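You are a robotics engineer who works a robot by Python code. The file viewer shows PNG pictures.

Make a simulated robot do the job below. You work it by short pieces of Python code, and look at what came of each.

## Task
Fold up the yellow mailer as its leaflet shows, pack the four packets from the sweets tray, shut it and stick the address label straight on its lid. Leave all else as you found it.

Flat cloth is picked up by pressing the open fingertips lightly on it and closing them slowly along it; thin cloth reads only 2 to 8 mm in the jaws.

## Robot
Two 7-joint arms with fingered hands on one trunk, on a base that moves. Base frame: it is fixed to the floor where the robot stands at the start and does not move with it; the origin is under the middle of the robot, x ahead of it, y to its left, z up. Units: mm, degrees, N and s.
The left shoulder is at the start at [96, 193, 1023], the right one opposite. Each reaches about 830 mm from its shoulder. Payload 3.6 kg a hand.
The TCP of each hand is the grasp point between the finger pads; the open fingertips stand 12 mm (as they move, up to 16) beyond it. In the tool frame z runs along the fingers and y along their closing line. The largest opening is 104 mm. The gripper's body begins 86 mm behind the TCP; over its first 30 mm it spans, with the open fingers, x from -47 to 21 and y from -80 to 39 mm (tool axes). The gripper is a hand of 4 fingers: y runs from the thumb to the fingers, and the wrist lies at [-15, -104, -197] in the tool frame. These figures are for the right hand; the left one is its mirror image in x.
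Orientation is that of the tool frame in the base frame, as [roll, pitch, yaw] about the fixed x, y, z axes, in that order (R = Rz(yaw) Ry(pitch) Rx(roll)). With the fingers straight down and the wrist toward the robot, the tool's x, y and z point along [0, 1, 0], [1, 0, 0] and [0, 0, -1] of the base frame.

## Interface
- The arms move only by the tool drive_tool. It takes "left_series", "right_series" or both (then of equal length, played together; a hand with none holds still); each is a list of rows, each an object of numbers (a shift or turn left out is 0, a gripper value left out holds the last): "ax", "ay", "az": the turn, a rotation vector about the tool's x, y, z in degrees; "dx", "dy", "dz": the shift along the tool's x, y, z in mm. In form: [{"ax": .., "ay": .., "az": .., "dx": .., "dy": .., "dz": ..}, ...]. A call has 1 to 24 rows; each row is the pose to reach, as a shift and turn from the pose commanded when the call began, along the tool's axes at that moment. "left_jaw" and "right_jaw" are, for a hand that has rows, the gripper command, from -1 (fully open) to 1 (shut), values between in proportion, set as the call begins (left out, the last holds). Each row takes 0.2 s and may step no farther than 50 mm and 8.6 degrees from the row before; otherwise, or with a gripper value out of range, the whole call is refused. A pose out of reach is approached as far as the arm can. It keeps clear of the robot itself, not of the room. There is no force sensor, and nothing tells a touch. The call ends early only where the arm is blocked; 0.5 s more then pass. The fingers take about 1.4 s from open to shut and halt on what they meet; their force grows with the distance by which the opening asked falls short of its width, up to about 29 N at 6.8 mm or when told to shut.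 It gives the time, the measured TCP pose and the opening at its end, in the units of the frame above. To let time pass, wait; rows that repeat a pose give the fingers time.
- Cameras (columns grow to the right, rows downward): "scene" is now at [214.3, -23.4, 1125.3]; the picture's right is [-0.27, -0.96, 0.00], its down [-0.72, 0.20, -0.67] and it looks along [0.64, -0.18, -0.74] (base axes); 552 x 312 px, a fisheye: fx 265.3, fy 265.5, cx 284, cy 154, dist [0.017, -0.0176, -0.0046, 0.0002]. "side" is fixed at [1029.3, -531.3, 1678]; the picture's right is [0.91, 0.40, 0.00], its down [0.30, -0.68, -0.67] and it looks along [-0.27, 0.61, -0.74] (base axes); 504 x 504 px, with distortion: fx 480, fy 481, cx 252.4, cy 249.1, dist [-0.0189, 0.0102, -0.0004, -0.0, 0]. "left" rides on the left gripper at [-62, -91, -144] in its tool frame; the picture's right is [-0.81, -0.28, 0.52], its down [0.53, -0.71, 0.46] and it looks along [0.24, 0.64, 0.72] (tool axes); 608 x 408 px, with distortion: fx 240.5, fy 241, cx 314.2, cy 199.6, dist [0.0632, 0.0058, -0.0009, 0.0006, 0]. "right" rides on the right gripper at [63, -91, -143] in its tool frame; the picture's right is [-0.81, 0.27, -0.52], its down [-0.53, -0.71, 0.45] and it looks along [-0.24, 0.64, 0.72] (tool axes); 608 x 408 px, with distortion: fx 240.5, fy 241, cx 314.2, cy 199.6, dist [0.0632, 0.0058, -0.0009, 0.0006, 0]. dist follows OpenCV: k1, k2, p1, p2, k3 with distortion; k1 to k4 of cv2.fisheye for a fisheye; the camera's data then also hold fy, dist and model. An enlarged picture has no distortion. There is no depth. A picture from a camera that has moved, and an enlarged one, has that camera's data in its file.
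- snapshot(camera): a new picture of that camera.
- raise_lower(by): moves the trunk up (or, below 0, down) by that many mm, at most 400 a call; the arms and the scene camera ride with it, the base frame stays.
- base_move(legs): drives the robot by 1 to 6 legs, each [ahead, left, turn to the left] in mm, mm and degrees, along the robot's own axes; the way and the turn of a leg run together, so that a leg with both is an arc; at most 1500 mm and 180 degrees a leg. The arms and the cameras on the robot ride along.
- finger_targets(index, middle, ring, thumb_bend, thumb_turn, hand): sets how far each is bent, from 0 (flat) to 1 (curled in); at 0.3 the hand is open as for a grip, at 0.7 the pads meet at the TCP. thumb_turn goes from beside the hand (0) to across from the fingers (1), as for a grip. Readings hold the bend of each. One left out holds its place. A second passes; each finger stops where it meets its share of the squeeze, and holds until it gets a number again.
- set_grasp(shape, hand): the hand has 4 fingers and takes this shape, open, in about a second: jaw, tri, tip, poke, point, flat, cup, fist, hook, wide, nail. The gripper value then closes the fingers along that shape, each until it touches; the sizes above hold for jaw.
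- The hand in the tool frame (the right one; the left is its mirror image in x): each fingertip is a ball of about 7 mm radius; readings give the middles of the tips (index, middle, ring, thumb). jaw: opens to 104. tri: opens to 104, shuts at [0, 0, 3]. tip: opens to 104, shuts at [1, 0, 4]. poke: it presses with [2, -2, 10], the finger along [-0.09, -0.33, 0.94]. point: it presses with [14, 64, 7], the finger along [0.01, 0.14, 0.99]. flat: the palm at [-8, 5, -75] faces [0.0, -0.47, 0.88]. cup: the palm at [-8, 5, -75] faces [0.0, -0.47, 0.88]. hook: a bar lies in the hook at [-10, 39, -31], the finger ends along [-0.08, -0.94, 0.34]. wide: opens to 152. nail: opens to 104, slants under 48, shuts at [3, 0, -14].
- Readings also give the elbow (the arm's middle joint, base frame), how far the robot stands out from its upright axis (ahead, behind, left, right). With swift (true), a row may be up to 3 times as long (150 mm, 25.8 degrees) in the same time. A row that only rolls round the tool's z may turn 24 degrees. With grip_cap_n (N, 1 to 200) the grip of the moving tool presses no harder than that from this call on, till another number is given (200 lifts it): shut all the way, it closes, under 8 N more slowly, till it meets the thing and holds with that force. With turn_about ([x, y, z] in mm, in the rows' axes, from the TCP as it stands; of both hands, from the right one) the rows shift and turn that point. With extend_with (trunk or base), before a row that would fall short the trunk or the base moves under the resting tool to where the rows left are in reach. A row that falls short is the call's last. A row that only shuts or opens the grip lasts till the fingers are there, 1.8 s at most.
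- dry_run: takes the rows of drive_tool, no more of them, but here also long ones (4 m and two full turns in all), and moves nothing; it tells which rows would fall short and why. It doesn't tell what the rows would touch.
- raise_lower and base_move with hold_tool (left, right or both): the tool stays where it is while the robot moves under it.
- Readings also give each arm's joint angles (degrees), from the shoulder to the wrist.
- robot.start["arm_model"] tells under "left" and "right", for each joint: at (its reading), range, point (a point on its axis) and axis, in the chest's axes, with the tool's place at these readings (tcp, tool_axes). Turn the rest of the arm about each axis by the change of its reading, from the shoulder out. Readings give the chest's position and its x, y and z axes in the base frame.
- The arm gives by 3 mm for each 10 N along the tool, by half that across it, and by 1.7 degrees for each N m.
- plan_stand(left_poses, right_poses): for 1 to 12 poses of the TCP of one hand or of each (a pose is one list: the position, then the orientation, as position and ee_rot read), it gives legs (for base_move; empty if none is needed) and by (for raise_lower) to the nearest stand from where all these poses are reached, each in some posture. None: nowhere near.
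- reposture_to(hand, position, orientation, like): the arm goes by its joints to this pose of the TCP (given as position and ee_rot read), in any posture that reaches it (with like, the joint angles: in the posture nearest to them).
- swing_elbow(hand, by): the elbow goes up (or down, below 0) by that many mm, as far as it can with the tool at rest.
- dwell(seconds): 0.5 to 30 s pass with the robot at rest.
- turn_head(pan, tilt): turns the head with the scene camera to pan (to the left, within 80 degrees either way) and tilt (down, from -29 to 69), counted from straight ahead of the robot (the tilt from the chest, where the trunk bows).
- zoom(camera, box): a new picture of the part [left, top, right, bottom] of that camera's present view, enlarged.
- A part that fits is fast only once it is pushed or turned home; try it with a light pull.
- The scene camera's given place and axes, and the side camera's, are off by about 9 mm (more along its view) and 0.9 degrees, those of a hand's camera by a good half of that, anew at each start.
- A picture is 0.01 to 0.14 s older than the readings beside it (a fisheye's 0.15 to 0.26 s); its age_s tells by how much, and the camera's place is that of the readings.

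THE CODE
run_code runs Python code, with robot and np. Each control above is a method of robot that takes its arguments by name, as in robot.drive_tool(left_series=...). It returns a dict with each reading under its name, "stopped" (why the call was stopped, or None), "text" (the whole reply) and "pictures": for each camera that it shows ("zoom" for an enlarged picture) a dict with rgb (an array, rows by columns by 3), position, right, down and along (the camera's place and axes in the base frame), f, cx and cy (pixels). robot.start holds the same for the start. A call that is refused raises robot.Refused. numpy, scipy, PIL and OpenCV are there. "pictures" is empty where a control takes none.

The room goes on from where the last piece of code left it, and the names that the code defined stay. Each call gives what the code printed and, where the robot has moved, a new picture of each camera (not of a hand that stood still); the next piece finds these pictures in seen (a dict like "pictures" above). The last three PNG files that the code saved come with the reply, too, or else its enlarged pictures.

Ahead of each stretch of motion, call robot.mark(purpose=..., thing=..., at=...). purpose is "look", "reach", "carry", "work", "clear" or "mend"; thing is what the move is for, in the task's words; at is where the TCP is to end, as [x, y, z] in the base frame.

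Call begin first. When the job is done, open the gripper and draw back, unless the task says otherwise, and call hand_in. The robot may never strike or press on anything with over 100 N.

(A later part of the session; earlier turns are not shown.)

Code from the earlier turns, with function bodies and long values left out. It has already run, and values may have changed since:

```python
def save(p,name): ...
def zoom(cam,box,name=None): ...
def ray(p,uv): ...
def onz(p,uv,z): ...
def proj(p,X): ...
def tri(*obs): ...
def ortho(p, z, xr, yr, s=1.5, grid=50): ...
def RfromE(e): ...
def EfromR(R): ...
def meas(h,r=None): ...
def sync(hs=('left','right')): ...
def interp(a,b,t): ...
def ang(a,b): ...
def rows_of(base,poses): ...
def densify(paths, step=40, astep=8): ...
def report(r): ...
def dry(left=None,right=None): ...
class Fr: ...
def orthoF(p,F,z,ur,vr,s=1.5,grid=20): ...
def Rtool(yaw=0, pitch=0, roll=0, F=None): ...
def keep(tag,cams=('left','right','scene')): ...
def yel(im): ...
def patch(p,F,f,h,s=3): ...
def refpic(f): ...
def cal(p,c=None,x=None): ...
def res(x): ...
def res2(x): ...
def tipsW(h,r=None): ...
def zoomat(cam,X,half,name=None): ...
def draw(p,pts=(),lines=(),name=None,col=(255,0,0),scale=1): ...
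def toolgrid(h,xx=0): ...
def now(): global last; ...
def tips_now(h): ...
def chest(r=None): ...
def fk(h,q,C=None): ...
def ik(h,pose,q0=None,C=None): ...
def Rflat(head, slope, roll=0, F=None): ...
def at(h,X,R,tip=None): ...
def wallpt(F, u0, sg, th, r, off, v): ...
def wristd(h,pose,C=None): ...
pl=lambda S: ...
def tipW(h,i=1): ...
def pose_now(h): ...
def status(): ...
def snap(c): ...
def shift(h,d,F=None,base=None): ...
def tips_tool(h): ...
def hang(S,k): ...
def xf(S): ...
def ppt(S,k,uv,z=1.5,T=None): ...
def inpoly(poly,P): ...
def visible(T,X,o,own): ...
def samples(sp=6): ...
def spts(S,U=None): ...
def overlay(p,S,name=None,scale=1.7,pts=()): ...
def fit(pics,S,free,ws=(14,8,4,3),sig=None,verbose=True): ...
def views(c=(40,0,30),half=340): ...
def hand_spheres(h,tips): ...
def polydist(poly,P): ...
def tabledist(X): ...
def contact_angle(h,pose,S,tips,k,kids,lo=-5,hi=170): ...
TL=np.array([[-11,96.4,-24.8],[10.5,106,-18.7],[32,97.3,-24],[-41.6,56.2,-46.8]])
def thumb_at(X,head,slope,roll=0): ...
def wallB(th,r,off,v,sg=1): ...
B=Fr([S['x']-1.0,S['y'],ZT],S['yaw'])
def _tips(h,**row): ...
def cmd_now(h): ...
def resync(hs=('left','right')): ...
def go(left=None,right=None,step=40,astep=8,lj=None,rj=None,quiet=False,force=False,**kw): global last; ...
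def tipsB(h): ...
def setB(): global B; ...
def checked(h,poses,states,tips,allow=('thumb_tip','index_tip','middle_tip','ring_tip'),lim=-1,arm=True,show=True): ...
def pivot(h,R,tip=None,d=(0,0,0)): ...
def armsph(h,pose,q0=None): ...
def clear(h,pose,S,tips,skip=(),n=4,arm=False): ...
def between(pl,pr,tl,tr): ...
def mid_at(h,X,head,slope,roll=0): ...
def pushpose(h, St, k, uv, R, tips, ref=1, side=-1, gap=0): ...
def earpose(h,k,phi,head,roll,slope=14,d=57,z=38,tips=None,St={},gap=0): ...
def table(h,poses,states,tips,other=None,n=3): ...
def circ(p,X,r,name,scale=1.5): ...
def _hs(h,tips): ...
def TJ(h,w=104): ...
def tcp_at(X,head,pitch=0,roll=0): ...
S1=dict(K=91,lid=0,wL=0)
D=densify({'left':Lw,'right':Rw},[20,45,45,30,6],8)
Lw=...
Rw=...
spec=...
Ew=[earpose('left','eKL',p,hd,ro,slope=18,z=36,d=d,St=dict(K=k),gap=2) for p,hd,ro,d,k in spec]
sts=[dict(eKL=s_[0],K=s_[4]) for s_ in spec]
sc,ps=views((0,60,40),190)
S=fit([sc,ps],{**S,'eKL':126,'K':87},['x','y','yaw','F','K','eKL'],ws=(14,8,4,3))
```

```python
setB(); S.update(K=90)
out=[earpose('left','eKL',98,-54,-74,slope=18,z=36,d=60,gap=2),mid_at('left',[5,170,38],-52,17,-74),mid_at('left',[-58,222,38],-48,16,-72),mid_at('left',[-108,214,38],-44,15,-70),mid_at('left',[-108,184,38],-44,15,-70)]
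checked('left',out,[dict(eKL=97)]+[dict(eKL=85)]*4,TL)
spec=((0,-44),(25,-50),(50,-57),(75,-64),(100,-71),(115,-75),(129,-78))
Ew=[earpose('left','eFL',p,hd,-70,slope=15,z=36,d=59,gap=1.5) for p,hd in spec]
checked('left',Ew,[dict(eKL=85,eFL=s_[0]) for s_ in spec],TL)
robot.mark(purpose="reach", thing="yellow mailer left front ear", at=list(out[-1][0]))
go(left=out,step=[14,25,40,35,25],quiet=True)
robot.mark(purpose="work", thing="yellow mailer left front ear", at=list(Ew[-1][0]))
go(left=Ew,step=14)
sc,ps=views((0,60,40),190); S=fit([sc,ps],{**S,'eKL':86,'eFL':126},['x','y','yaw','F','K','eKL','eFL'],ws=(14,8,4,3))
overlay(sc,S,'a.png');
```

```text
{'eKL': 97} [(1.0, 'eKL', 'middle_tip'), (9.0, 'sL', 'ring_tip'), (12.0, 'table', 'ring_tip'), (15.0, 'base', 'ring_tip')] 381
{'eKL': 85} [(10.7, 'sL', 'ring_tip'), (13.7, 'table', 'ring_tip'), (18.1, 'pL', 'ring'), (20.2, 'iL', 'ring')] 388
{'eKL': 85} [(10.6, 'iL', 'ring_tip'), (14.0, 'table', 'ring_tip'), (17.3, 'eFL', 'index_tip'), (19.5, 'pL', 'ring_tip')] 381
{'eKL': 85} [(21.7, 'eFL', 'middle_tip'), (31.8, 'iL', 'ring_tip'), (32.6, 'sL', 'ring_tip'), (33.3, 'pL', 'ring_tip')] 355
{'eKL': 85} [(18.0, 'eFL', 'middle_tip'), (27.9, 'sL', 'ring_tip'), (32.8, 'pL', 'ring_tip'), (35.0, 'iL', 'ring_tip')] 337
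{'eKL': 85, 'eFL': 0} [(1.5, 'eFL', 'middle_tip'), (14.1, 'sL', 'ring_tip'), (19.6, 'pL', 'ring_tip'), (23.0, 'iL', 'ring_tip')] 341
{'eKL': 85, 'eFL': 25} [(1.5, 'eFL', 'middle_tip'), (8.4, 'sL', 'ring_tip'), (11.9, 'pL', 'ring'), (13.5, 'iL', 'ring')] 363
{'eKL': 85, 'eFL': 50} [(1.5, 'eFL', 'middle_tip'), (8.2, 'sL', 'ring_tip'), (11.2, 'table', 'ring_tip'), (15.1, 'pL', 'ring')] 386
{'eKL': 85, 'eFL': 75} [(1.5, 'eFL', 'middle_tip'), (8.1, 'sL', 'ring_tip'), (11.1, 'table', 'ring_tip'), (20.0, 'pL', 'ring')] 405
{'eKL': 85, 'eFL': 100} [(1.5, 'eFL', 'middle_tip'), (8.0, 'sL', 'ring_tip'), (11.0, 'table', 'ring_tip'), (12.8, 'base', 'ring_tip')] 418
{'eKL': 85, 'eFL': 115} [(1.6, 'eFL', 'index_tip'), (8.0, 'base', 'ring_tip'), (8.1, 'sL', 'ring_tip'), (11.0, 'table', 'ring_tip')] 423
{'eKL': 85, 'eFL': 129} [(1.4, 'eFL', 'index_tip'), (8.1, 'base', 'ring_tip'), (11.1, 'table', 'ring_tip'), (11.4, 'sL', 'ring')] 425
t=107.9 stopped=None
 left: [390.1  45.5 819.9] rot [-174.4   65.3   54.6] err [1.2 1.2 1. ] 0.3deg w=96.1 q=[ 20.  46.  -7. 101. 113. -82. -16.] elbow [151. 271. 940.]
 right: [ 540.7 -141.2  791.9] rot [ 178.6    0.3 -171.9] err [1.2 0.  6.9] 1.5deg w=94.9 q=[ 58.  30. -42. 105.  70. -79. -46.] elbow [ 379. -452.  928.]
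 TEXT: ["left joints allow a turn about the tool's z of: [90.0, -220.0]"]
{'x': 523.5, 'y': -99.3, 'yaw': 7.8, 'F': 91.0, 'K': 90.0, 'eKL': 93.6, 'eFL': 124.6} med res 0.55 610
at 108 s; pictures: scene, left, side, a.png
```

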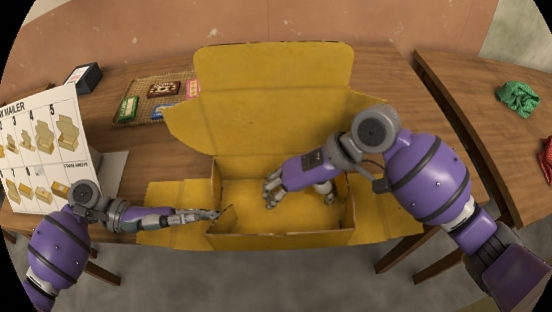

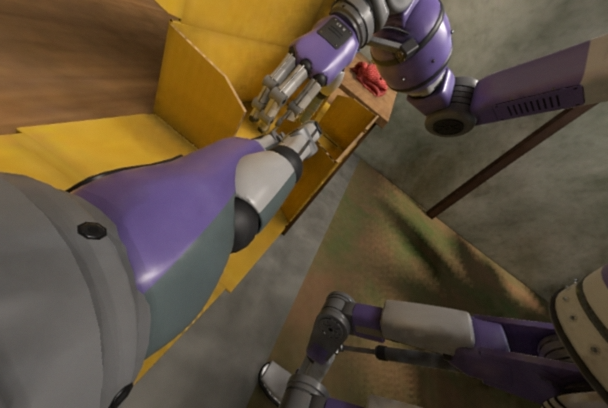

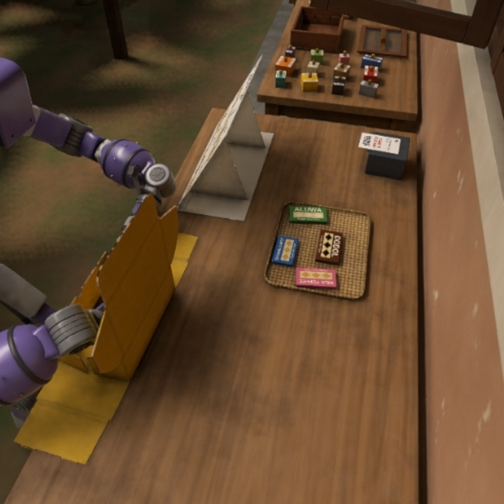

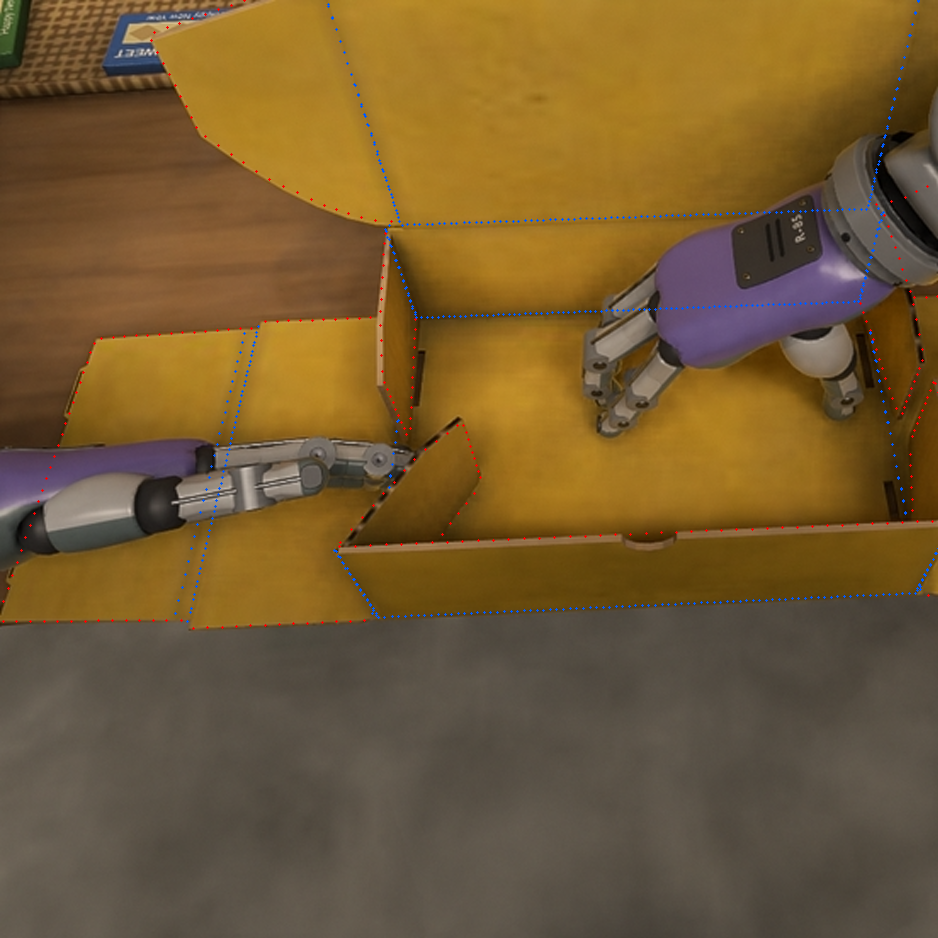

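```python
setB()
e2=earpose('left','eFL',133,-78,-70,slope=15,z=36,d=59,gap=1.5)
out=[earpose('left','eFL',100,-71,-70,slope=15,z=36,d=59,gap=1.5),mid_at('left',[-45,165,40],-58,15,-65),mid_at('left',[-100,205,45],-35,10,-40)]
go(left=[e2,e2],step=6,quiet=True)
robot.mark(purpose="reach", thing="yellow mailer left side wall", at=list(B.w([-100,205,-16])))
go(left=out,step=[14,25,35],quiet=True)
r=robot.set_grasp(shape='jaw',hand='left'); last=r
def jv(w): return float(np.clip(1-2*w/104,-1,1))
def idx_at(h,X,head,pitch,w,roll=0,i=0): return at(h,B.w(X),Rtool(head,pitch,roll,B),TJ(h,w)[i])
sc,ps=views((0,60,40),190); S=fit([sc,ps],{**S,'eFL':85},['x','y','yaw','F','K','eKL','eFL'],ws=(14,8,4,3)); setB()
overlay(sc,S,'a.png')
pre=idx_at('left',[-104,192,-16],-6,70,68)
D=densify({'left':[pre]},40,8)['left']; print([clear('left',p_,S,TJ('left',90),n=1)[0] for p_ in D]); print(wristd('left',pre))
go(left=[pre],lj=jv(68)); print(tipsB('left'),tips_tool('left'))
```

```text
{'x': 523.4, 'y': -99.1, 'yaw': 7.8, 'F': 88.0, 'K': 90.0, 'eKL': 94.5, 'eFL': 93.9} med res 0.51 639
[(44.0, 'sL', 'ring_tip'), (37.3, 'sL', 'ring_tip'), (31.9, 'sL', 'ring_tip'), (27.6, 'sL', 'ring_tip'), (23.5, 'sL', 'middle_tip'), (18.6, 'sL', 'middle_tip'), (14.4, 'sL', 'middle_tip'), (11.2, 'sL', 'middle_tip'), (9.2, 'sL', 'middle_tip')]
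(array([153.1,  90.7, 694.4]), np.float64(470.474524779196))
Traceback (most recent call last):
  File "code74", line 14, in <module>
    go(left=[pre],lj=jv(68)); print(tipsB('left'),tips_tool('left'))
    ~~^^^^^^^^^^^^^^^^^^^^^^
  File "code39", line 17, in go
    if 'every row is in reach' not in t: raise RuntimeError('not moved; rows %d: '%n+t)
                                         ^^^^^^^^^^^^^^^^^^^^^^^^^^^^^^^^^^^^^^^^^^^^^^
RuntimeError: not moved; rows 9: left hand would fall short: row 7, 9 (row 7: the arm would meet the robot's body; short by 4.0 mm and 2.0 degrees; another posture of the arm reaches the last pose; with extend_with the robot looks for a place from which the rows are in reach)
left fingertips at the last pose, as now bent (base frame): [[397.0, 77.0, 779.0], [398.0, 94.0, 779.0], [394.0, 111.0, 781.0], [355.0, 82.0, 669.0]]
at 117 s; pictures: scene, left, side, a.png
```

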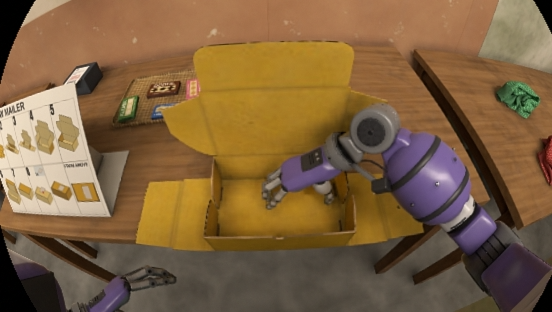

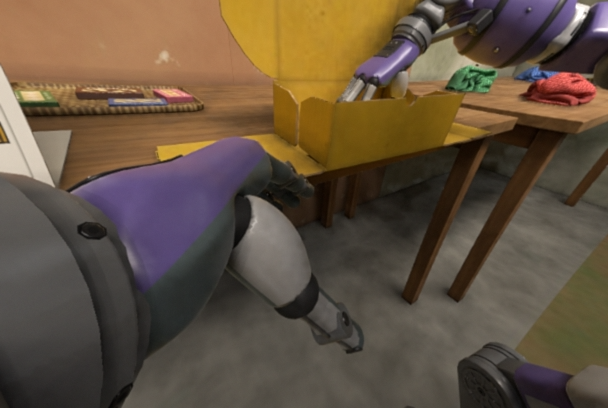

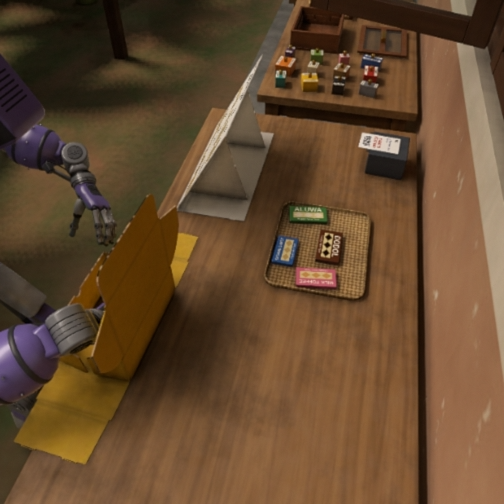

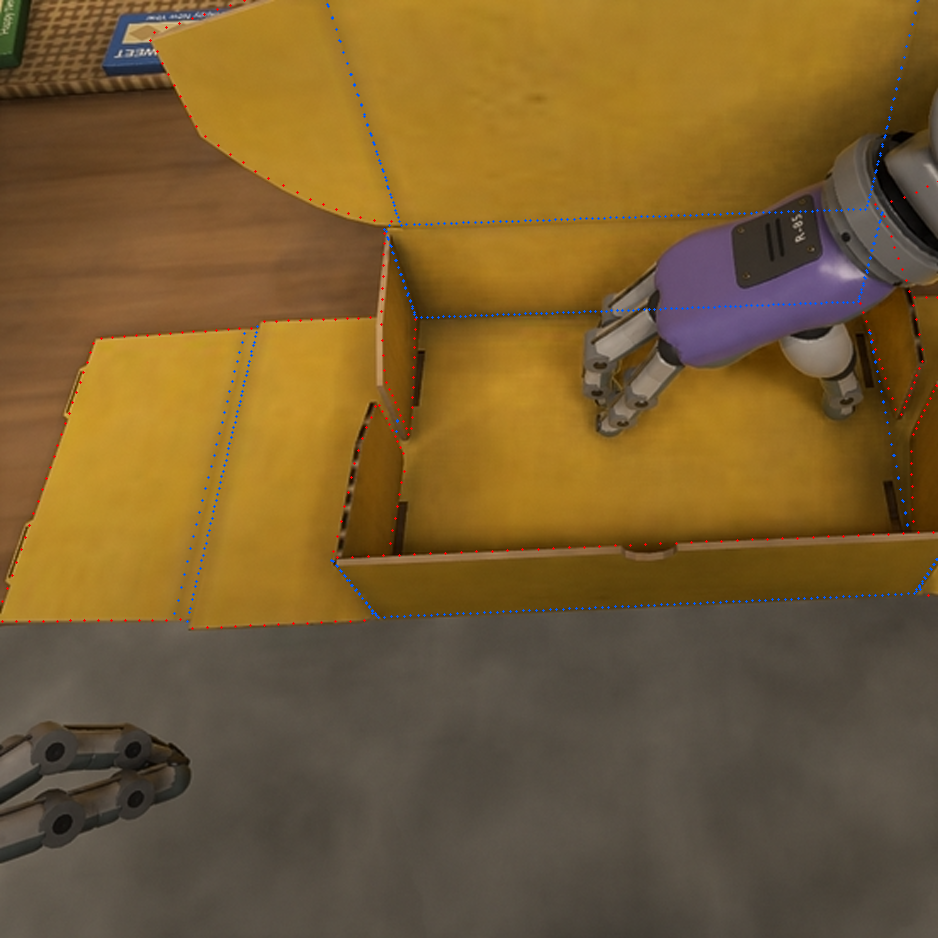

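```python
T68=TJ('left',68)
hd,pt,ro=-24,60,10
pre=idx_at('left',[-106,205,-18],hd,pt,68,ro,1); p1=idx_at('left',[-74,205,-15],hd,pt,68,ro,1); p2=idx_at('left',[-74,204,7],hd,pt,68,ro,1)
for p_,s_ in((pre,0),(p1,0),(p2,13)): print(B.l(T68@p_[1].T+p_[0]).ravel(),clear('left',p_,{**S,'sL':s_},T68,arm=True))
Sw=[]; spec=((22,-64,66),(36,-56,66),(52,-52,68),(68,-50,70),(80,-50,70),(89,-50,70))
for ps_,u,r_ in spec:
    Sw.append(pushpose('left',dict(sL=ps_),'sL',(u,126.7+r_),Rtool(hd,pt,ro*max(0,1-ps_/50),B),T68,ref=0,gap=1))
table('left',Sw,[dict(sL=s_[0]) for s_ in spec],T68,n=4)
dry(left=[pre,p1,p2]+Sw);
```

```text
[-113.3  189.9  -20.6 -106.   205.   -18.  -102.2  220.7  -12.3 -145.7  224.2  -89.2] [(17.1, 'sL', 'ring_tip'), (18.6, 'iL', 'ring_tip'), (18.7, 'pL', 'ring_tip'), (36.1, 'table', 'ring_tip')]
[ -81.3  189.9  -17.6  -74.   205.   -15.   -70.2  220.7   -9.3 -113.7  224.2  -86.2] [(-8.6, 'iL', 'ring'), (-7.3, 'sL', 'middle'), (-4.0, 'pL', 'ring'), (4.0, 'table', 'ring_tip')]
[ -81.3  188.9    4.4  -74.   204.     7.   -70.2  219.7   12.7 -113.7  223.2  -64.2] [(-8.8, 'sL', 'middle'), (-8.5, 'iL', 'ring'), (-4.9, 'pL', 'middle'), (9.7, 'table', 'ring_tip')]
{'sL': 22} [-56.6 211.9   5.9] [(-6.4, 'iL', 'middle'), (-1.6, 'table', 'middle_tip'), (-1.0, 'pL', 'middle'), (1.3, 'sL', 'index')] 423 [ 120.  -67. -123.] 0.0 
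{'sL': 36} [-48.6 208.3  23.1] [(0.2, 'iL', 'middle'), (1.1, 'sL', 'index'), (2.2, 'pL', 'index'), (15.1, 'table', 'index_tip')] 407 [ 119.  -64. -117.] 0.0 
{'sL': 52} [-44.6 195.4  45.7] [(0.2, 'iL', 'index'), (0.4, 'pL', 'index'), (1.1, 'sL', 'index'), (22.9, 'table', 'thumb_tip')] 382 [ 117.  -61. -112.] 0.0 
{'sL': 68} [-42.6 178.4  62. ] [(1.3, 'sL', 'index'), (1.9, 'pL', 'index'), (2.6, 'iL', 'index'), (21.7, 'table', 'thumb_tip')] 363 [ 114.  -59. -110.] 0.0 
{'sL': 80} [-42.6 164.   68.4] [(1.0, 'sL', 'index_tip'), (3.0, 'pL', 'index'), (5.2, 'iL', 'index'), (18.3, 'eFL', 'index_tip')] 353 [ 113.  -58. -110.] 0.0 
{'sL': 89} [-42.6 153.2  71. ] [(1.0, 'sL', 'index_tip'), (4.6, 'pL', 'index'), (7.6, 'eFL', 'index_tip'), (7.8, 'iL', 'index')] 349 [ 112.  -57. -110.] 0.0 
every row is in reach
left fingertips at the last pose, as now bent (base frame): [[461.0, 29.0, 866.0], [467.0, 45.0, 865.0], [469.0, 62.0, 868.0], [404.0, 52.0, 764.0]]
at 119 s; pictures: scene, side
```

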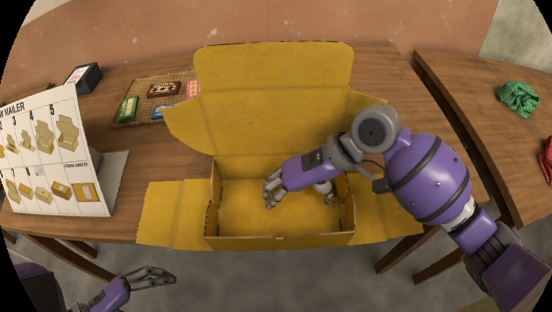

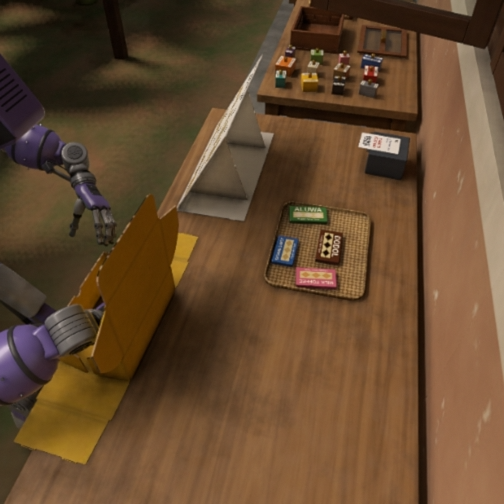

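```python
hd,pt,ro=-22,65,8
pre=idx_at('left',[-108,203,-27],hd,pt,68,ro,1); p1=idx_at('left',[-74,203,-27],hd,pt,68,ro,1); p2=idx_at('left',[-73,202,13],hd,pt,68,ro,1)
for p_,s_ in((pre,0),(p1,0),(p2,26)): print(clear('left',p_,{**S,'sL':s_},T68,arm=True))
spec=((36,-58,64),(52,-54,66))
Sw=[pushpose('left',dict(sL=ps_),'sL',(u,126.7+r_),Rtool(hd,pt-(ps_-26)/5,ro*max(0,1-ps_/50),B),T68,ref=0,gap=0) for ps_,u,r_ in spec]
table('left',Sw,[dict(sL=s_[0]) for s_ in spec],T68,n=4)
mid=idx_at('left',[-125,200,-5],-26,50,68,-5,1)
go(left=[mid,pre],lj=jv(68),quiet=True); print(tipsB('left'),last['left_gripper_width'])
robot.mark(purpose="work", thing="yellow mailer left side wall", at=list(Sw[-1][0]))
go(left=[p1,p2]+Sw,step=[14,9,12,12]); status(); print(tipsB('left'))
sc,ps=views((0,120,60),230); S=fit([sc,ps],{**S,'sL':50},['x','y','yaw','sL','iL','F','K','eKL','eFL'],ws=(20,14,8,4,3))
overlay(sc,S,'a.png');overlay(ps,S,'b.png');
```

```text
[(24.7, 'sL', 'ring_tip'), (26.5, 'iL', 'ring_tip'), (26.5, 'pL', 'ring_tip'), (38.8, 'table', 'ring_tip')]
[(2.5, 'sL', 'middle'), (3.7, 'iL', 'ring'), (4.5, 'pL', 'ring'), (4.7, 'table', 'ring_tip')]
[(0.8, 'sL', 'middle'), (2.8, 'pL', 'middle'), (4.9, 'iL', 'middle'), (12.4, 'table', 'middle_tip')]
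{'sL': 36} [-51.1 204.8  24.6] [(-1.9, 'iL', 'middle'), (-0.2, 'sL', 'index'), (2.0, 'pL', 'index'), (16.7, 'table', 'index_tip')] 414 [ 121.  -66. -121.] 0.0 
{'sL': 52} [-47.1 194.2  44.4] [(-0.1, 'iL', 'index'), (-0.1, 'pL', 'index'), (0.0, 'sL', 'index'), (26.1, 'table', 'thumb_tip')] 380 [ 116.  -61. -113.] 0.0 
[[-115.5  188.5  -30.2]
 [-109.4  203.8  -28.2]
 [-106.2  219.5  -23.2]
 [-141.3  216.1 -103.5]] 69.9
t=126.7 stopped=None
 left: [422.6  84.7 789.6] rot [120.2   0.   75.6] err [0.8 1.8 0.1] 0.2deg w=70.2 q=[ -17.    3.   16.  113.  140.  -43. -130.] elbow [-29.  57. 924.]
 right: [ 542.6 -139.3  792.5] rot [ 178.7    0.5 -172.3] err [3.1 1.9 7.5] 1.4deg w=94.3 q=[ 58.  30. -42. 106.  69. -79. -46.] elbow [ 379. -454.  929.]
 TEXT: ["left joints allow a turn about the tool's z of: [160.0, -10.0]"]
left pos [424.   84.9 786.7] err [ 2.2  2.1 -2.9] rot err [-0.1 -0.   0.1] tip err [ 2.2  2.3 -2.8]
right pos [ 541.9 -140.4  793.5] err [2.4 0.8 8.5] rot err [ 1.4 -0.1 -0.1] tip err [ 2.5  0.3 11.1]
[[-54.2 181.1  42. ]
 [-47.  197.3  43. ]
 [-43.8 213.   46. ]
 [-90.7 202.1 -28. ]]
{'x': 525.5, 'y': -97.5, 'yaw': 6.9, 'sL': 51.2, 'iL': 2.4, 'F': 87.8, 'K': 90.1, 'eKL': 90.8, 'eFL': 93.6} med res 0.5 659
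at 128 s; pictures: scene, left, side, a.png, b.png
```

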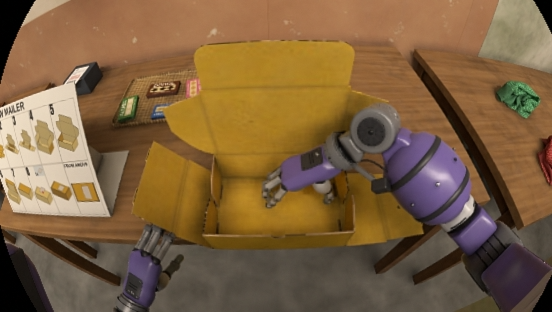

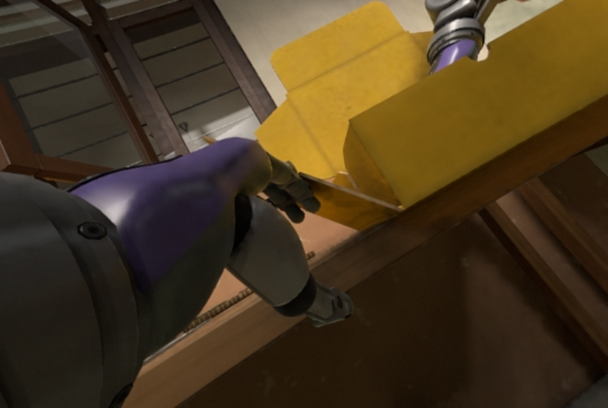

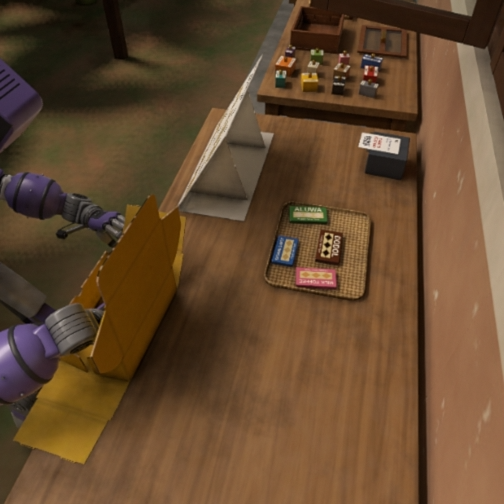

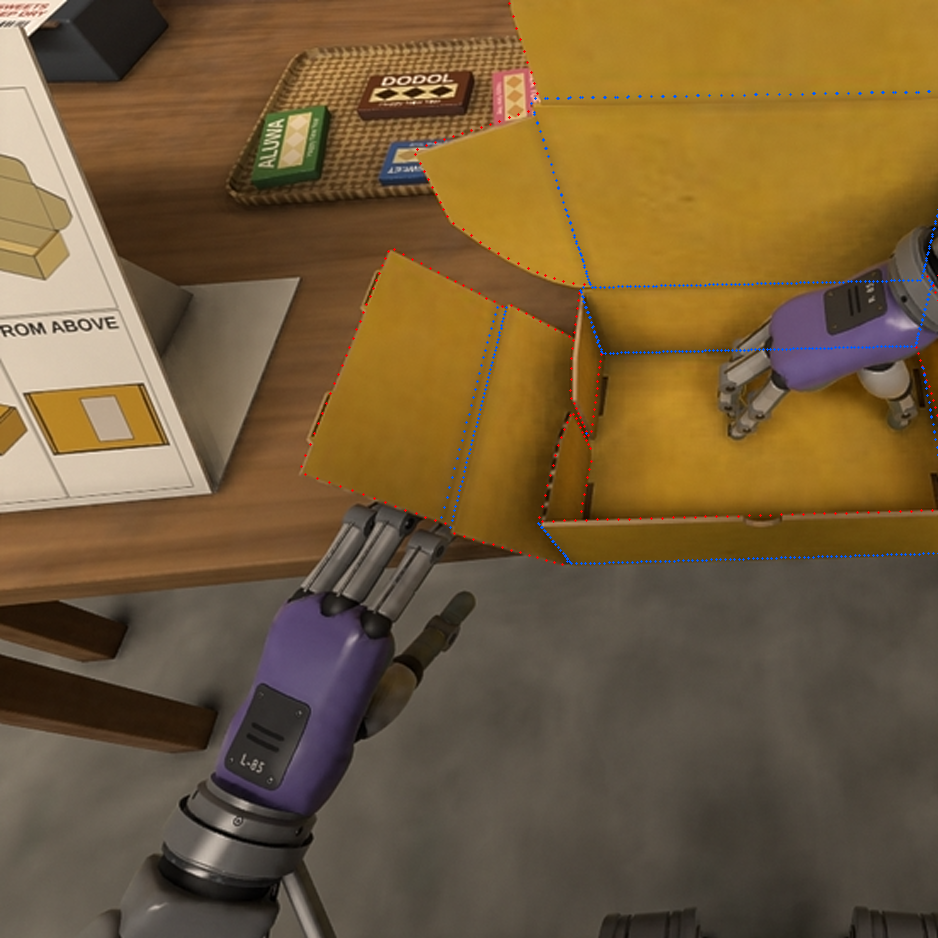

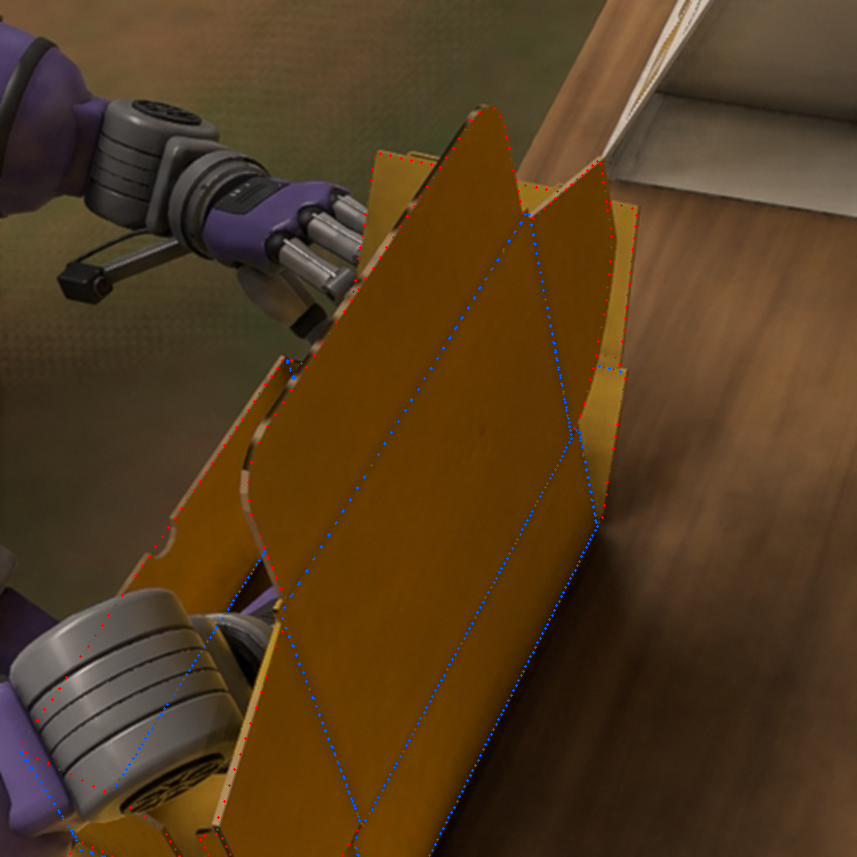

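```python
setB(); S.update(iL=0)
def rollpose(h,psi,io,r_,u,hd,pt,w,gap=0,ref=0):
    n='L' if h=='left' else 'R'; s=1 if h=='left' else -1
    return pushpose(h,{'s'+n:psi,'i'+n:io},'i'+n,(u,s*(217.2+r_)),Rtool(hd,pt,0,B),TJ(h,w),ref=ref,gap=gap)
def rolltable(h,spec,other):
    n='L' if h=='left' else 'R'; W=[]
    for psi,io,r_,u,hd,pt,w in spec:
        p_=rollpose(h,psi,io,r_,u,hd,pt,w); W.append(p_); T=TJ(h,w); t=B.l(T@p_[1].T+p_[0])
        print((psi,io),'F',t[0],'T',t[3],clear(h,p_,{**S,'s'+n:psi,'i'+n:io},T,arm=True,n=4),round(wristd(h,p_)[1]),(between(p_,other,T,TJ('right')) if h=='left' else between(other,p_,TJ('left'),T))[0])
    return W
spec=((64,8,6,-48,-28,58,68),(76,18,28,-38,-40,58,68),(86,32,48,-24,-53,57,68),(90,52,55,-14,-64,50,68),(90,72,57,-10,-73,39,68),(90,90,57,-8,-80,28,68),(90,105,57,-8,-84,18,68))
Ww=rolltable('left',spec,pose_now('right')); dry(left=Ww);
```

```text
(64, 8) F [-48.  176.4  86. ] T [-85.8 203.3  16.8] [(0.0, 'iL', 'index_tip'), (1.8, 'pL', 'index_tip'), (6.7, 'sL', 'index_tip'), (19.5, 'table', 'thumb_tip')] 345 160.4
(76, 18) F [-38.  154.6 118. ] T [-69.4 188.8  48.9] [(0.0, 'iL', 'index_tip'), (20.4, 'pL', 'index_tip'), (26.9, 'sL', 'index_tip'), (40.6, 'eFL', 'index_tip')] 336 146.5
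(86, 32) F [-24.  116.6 138.3] T [-47.6 157.9  69.9] [(0.0, 'iL', 'index_tip'), (16.3, 'sL', 'thumb_tip'), (19.6, 'pL', 'thumb_tip'), (26.5, 'eFL', 'thumb_tip')] 341 121.4
(90, 52) F [-14.   86.  132.3] T [-32.8 138.2  70.2] [(0.0, 'iL', 'index_tip'), (1.5, 'sL', 'thumb_tip'), (7.8, 'eFL', 'thumb_tip'), (9.1, 'pL', 'thumb_tip')] 351 93.1
(90, 72) F [-10.   71.4 116.9] T [-23.6 136.2  66.5] [(-0.5, 'sL', 'thumb_tip'), (-0.0, 'iL', 'index_tip'), (6.5, 'eFL', 'thumb_tip'), (8.5, 'pL', 'thumb')] 358 70.1
(90, 90) F [-8.  65.  99.6] T [-15.  139.3  62.7] [(-0.1, 'iL', 'middle_tip'), (2.6, 'sL', 'thumb_tip'), (9.2, 'pL', 'thumb'), (10.1, 'eFL', 'thumb_tip')] 366 52.0
(90, 105) F [-8.  63.8 84.5] T [-10.4 143.6  61.1] [(0.2, 'iL', 'middle_tip'), (6.9, 'sL', 'thumb_tip'), (10.5, 'pL', 'thumb'), (14.6, 'eFL', 'thumb_tip')] 366 41.4
every row is in reach
left fingertips at the last pose, as now bent (base frame): [[510.0, -34.0, 864.0], [526.0, -31.0, 864.0], [542.0, -27.0, 868.0], [498.0, 43.0, 839.0]]
at 131 s; pictures: scene, side
```

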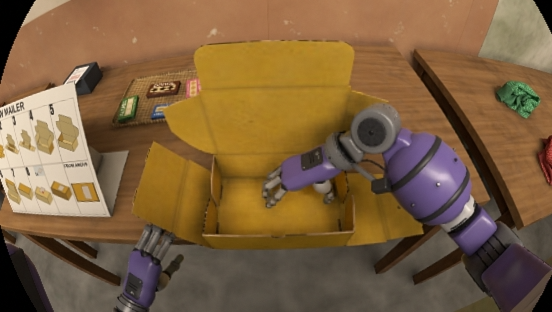

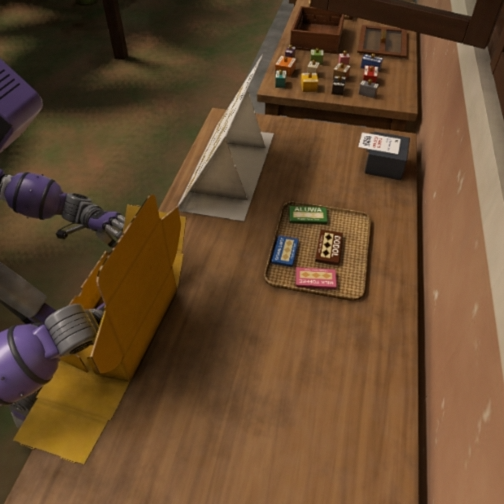

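```python
robot.mark(purpose="work", thing="yellow mailer left side wall", at=list(Ww[2][0]))
go(left=Ww[:3],step=14,astep=5); print(tipsB('left'))
sc,ps=views((0,90,80),190); S=fit([sc,ps],{**S,'sL':86,'iL':30},['x','y','yaw','sL','iL','F','K','wL'],ws=(20,14,8,4,3))
overlay(sc,S,'a.png');overlay(ps,S,'b.png');
```

```text
t=134.0 stopped=None
 left: [472.7  38.7 884.2] rot [123.1   0.   44.2] err [-0.  -0.8 -0.2] 0.3deg w=69.4 q=[  -5.   39.    7.  122.  137.  -37. -101.] elbow [ 46. 240. 946.]
 right: [ 542.8 -139.1  792.3] rot [ 178.6    0.6 -172.4] err [3.3 2.1 7.3] 1.5deg w=93.2 q=[ 58.  30. -42. 106.  69. -79. -46.] elbow [ 379. -454.  928.]
 TEXT: ["left joints allow a turn about the tool's z of: [170.0, -70.0]"]
[[-22.6 116.7 139.5]
 [-10.2 128.3 139.5]
 [  1.3 140.1 142.5]
 [-46.1 157.5  70.5]]
{'x': 525.2, 'y': -97.0, 'yaw': 6.8, 'sL': 93.1, 'iL': 15.4, 'F': 88.0, 'K': 90.1, 'wL': -1.3} med res 0.5 583
at 135 s; pictures: scene, left, side, a.png, b.png
```

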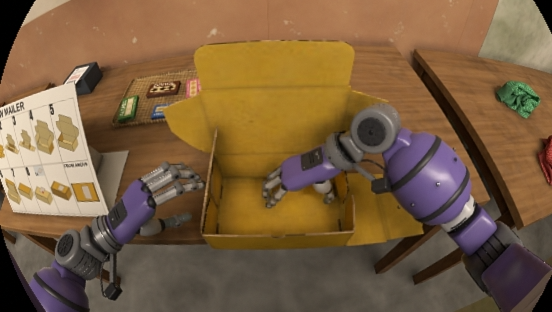

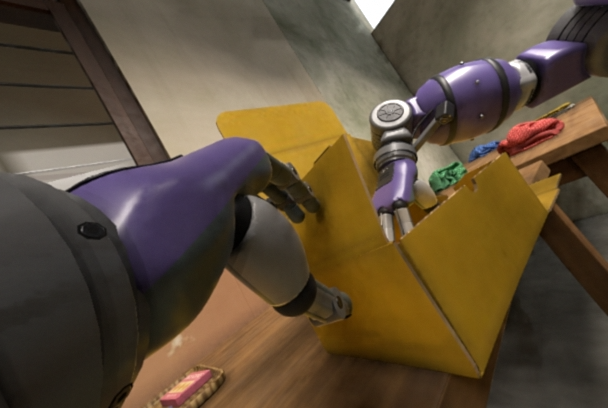

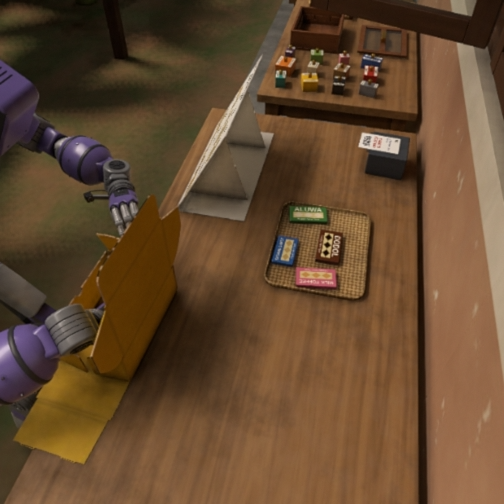

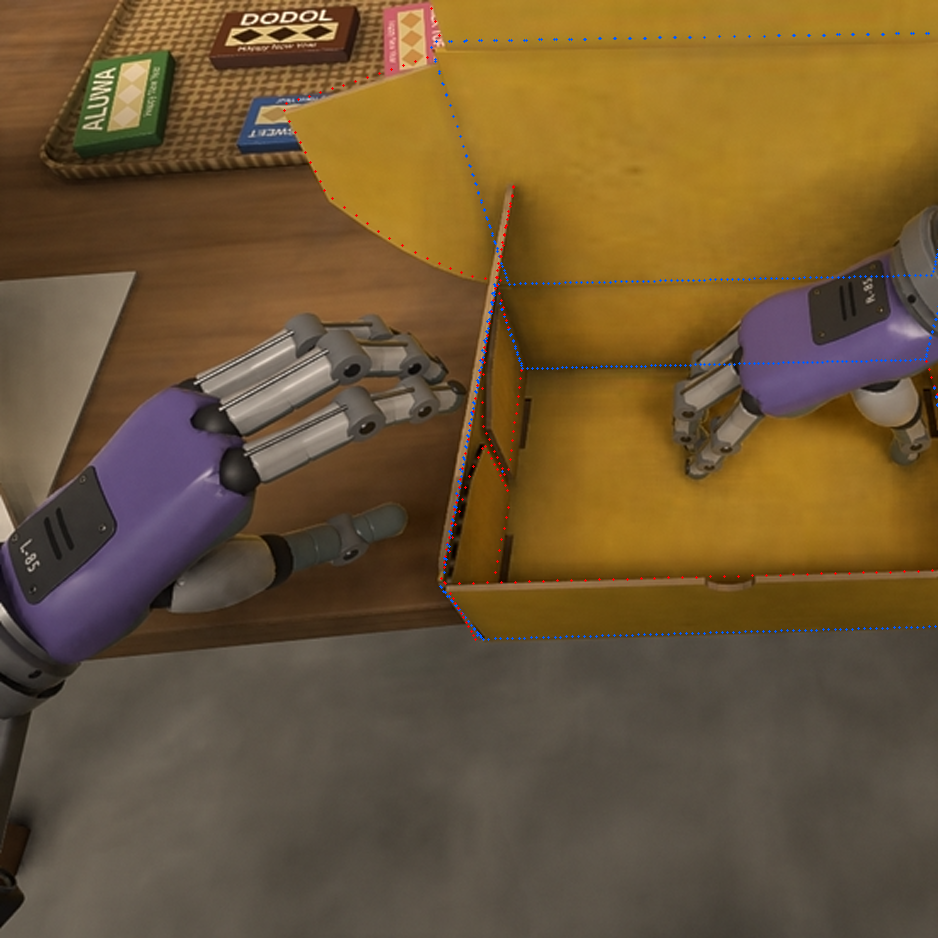

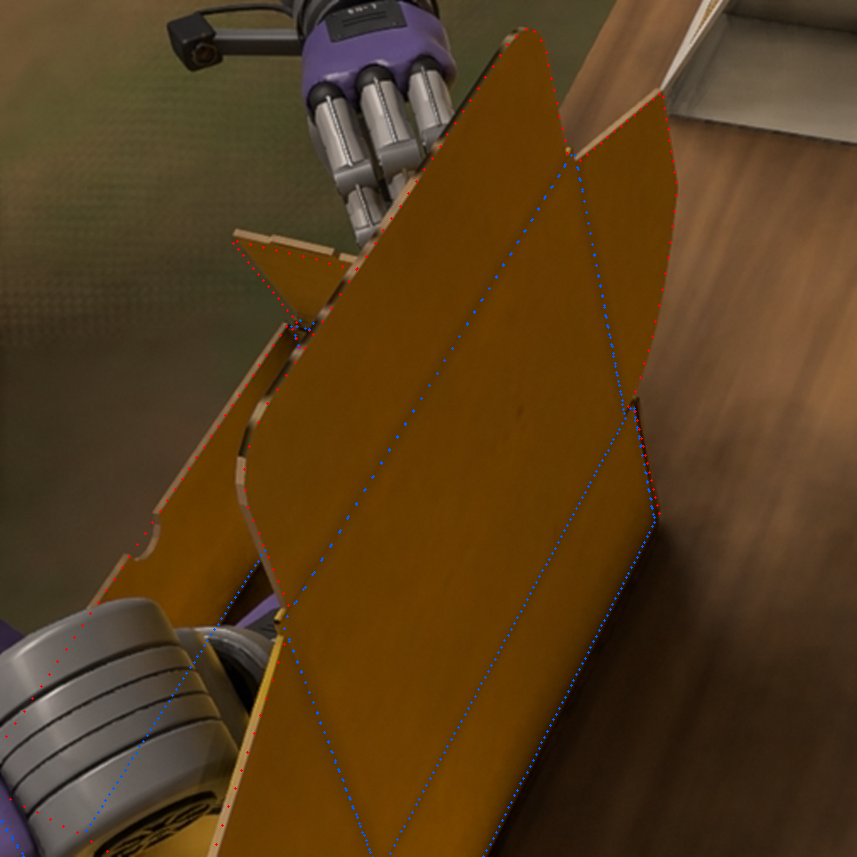

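```python
setB(); S.update(sL=90,wL=0)
spec=((90,36,52,-18,-59,55,68),(90,54,55,-14,-65,52,68),(90,72,57,-10,-73,41,68),(90,92,57,-8,-80,27,68))
Ww=rolltable('left',spec,pose_now('right'))
robot.mark(purpose="work", thing="yellow mailer left inner flap", at=list(Ww[-1][0]))
go(left=Ww,step=12,astep=5); status(); print(tipsB('left'))
sc,ps=views((0,70,60),170); pr=snap('right'); S=fit([sc,ps],{**S,'iL':88},['x','y','yaw','sL','iL','F','K'],ws=(14,8,4,3))
overlay(sc,S,'a.png');overlay(pr,S,'b.png');
```

```text
(90, 36) F [-18.  101.4 139. ] T [-38.4 146.9  72.4] [(-0.0, 'iL', 'index_tip'), (10.2, 'sL', 'thumb_tip'), (14.0, 'pL', 'thumb_tip'), (16.2, 'eFL', 'thumb_tip')] 349 109.2
(90, 54) F [-14.   84.5 130.9] T [-30.9 135.   66.9] [(-1.7, 'sL', 'thumb_tip'), (0.0, 'iL', 'index_tip'), (4.8, 'eFL', 'thumb_tip'), (9.9, 'pL', 'thumb')] 360 91.1
(90, 72) F [-10.   71.4 116.9] T [-23.  134.5  64.2] [(-2.2, 'sL', 'thumb_tip'), (-0.0, 'iL', 'index_tip'), (4.7, 'eFL', 'thumb_tip'), (7.9, 'pL', 'thumb')] 364 70.1
(90, 92) F [-8.  64.7 97.5] T [-15.1 139.6  61.9] [(-0.2, 'iL', 'middle_tip'), (2.9, 'sL', 'thumb_tip'), (9.3, 'pL', 'thumb'), (10.3, 'eFL', 'thumb_tip')] 365 50.4
t=139.5 stopped=None
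 left: [503.7   5.5 862.2] rot [152.8   0.   16.8] err [-0.1 -0.3  0.5] 0.2deg w=70.6 q=[ 43.  61. -33. 116. 112. -46. -64.] elbow [ 209.  321. 1007.]
 right: [ 542.6 -138.9  792.5] rot [ 178.6    0.6 -172.3] err [3.1 2.3 7.5] 1.5deg w=93.9 q=[ 58.  30. -42. 105.  69. -79. -46.] elbow [ 378. -452.  929.]
 TEXT: ["left joints allow a turn about the tool's z of: [160.0, -20.0]"]
left pos [506.2   7.5 859.9] err [ 2.4  1.8 -1.8] rot err [-0.2 -0.1 -0.1] tip err [ 2.2  2.  -1.4]
right pos [ 542.6 -140.1  793.8] err [3.1 1.2 8.8] rot err [ 1.4 -0.2 -0.1] tip err [ 3.2  0.7 11.4]
[[ -5.8  66.9  98.5]
 [ 11.5  68.8  98.5]
 [ 26.3  74.1 102.5]
 [-12.  140.   61.2]]
{'x': 525.0, 'y': -97.1, 'yaw': 6.7, 'sL': 93.1, 'iL': 86.6, 'F': 88.1, 'K': 90.0} med res 0.53 429
at 140 s; pictures: scene, left, side, a.png, b.png
```

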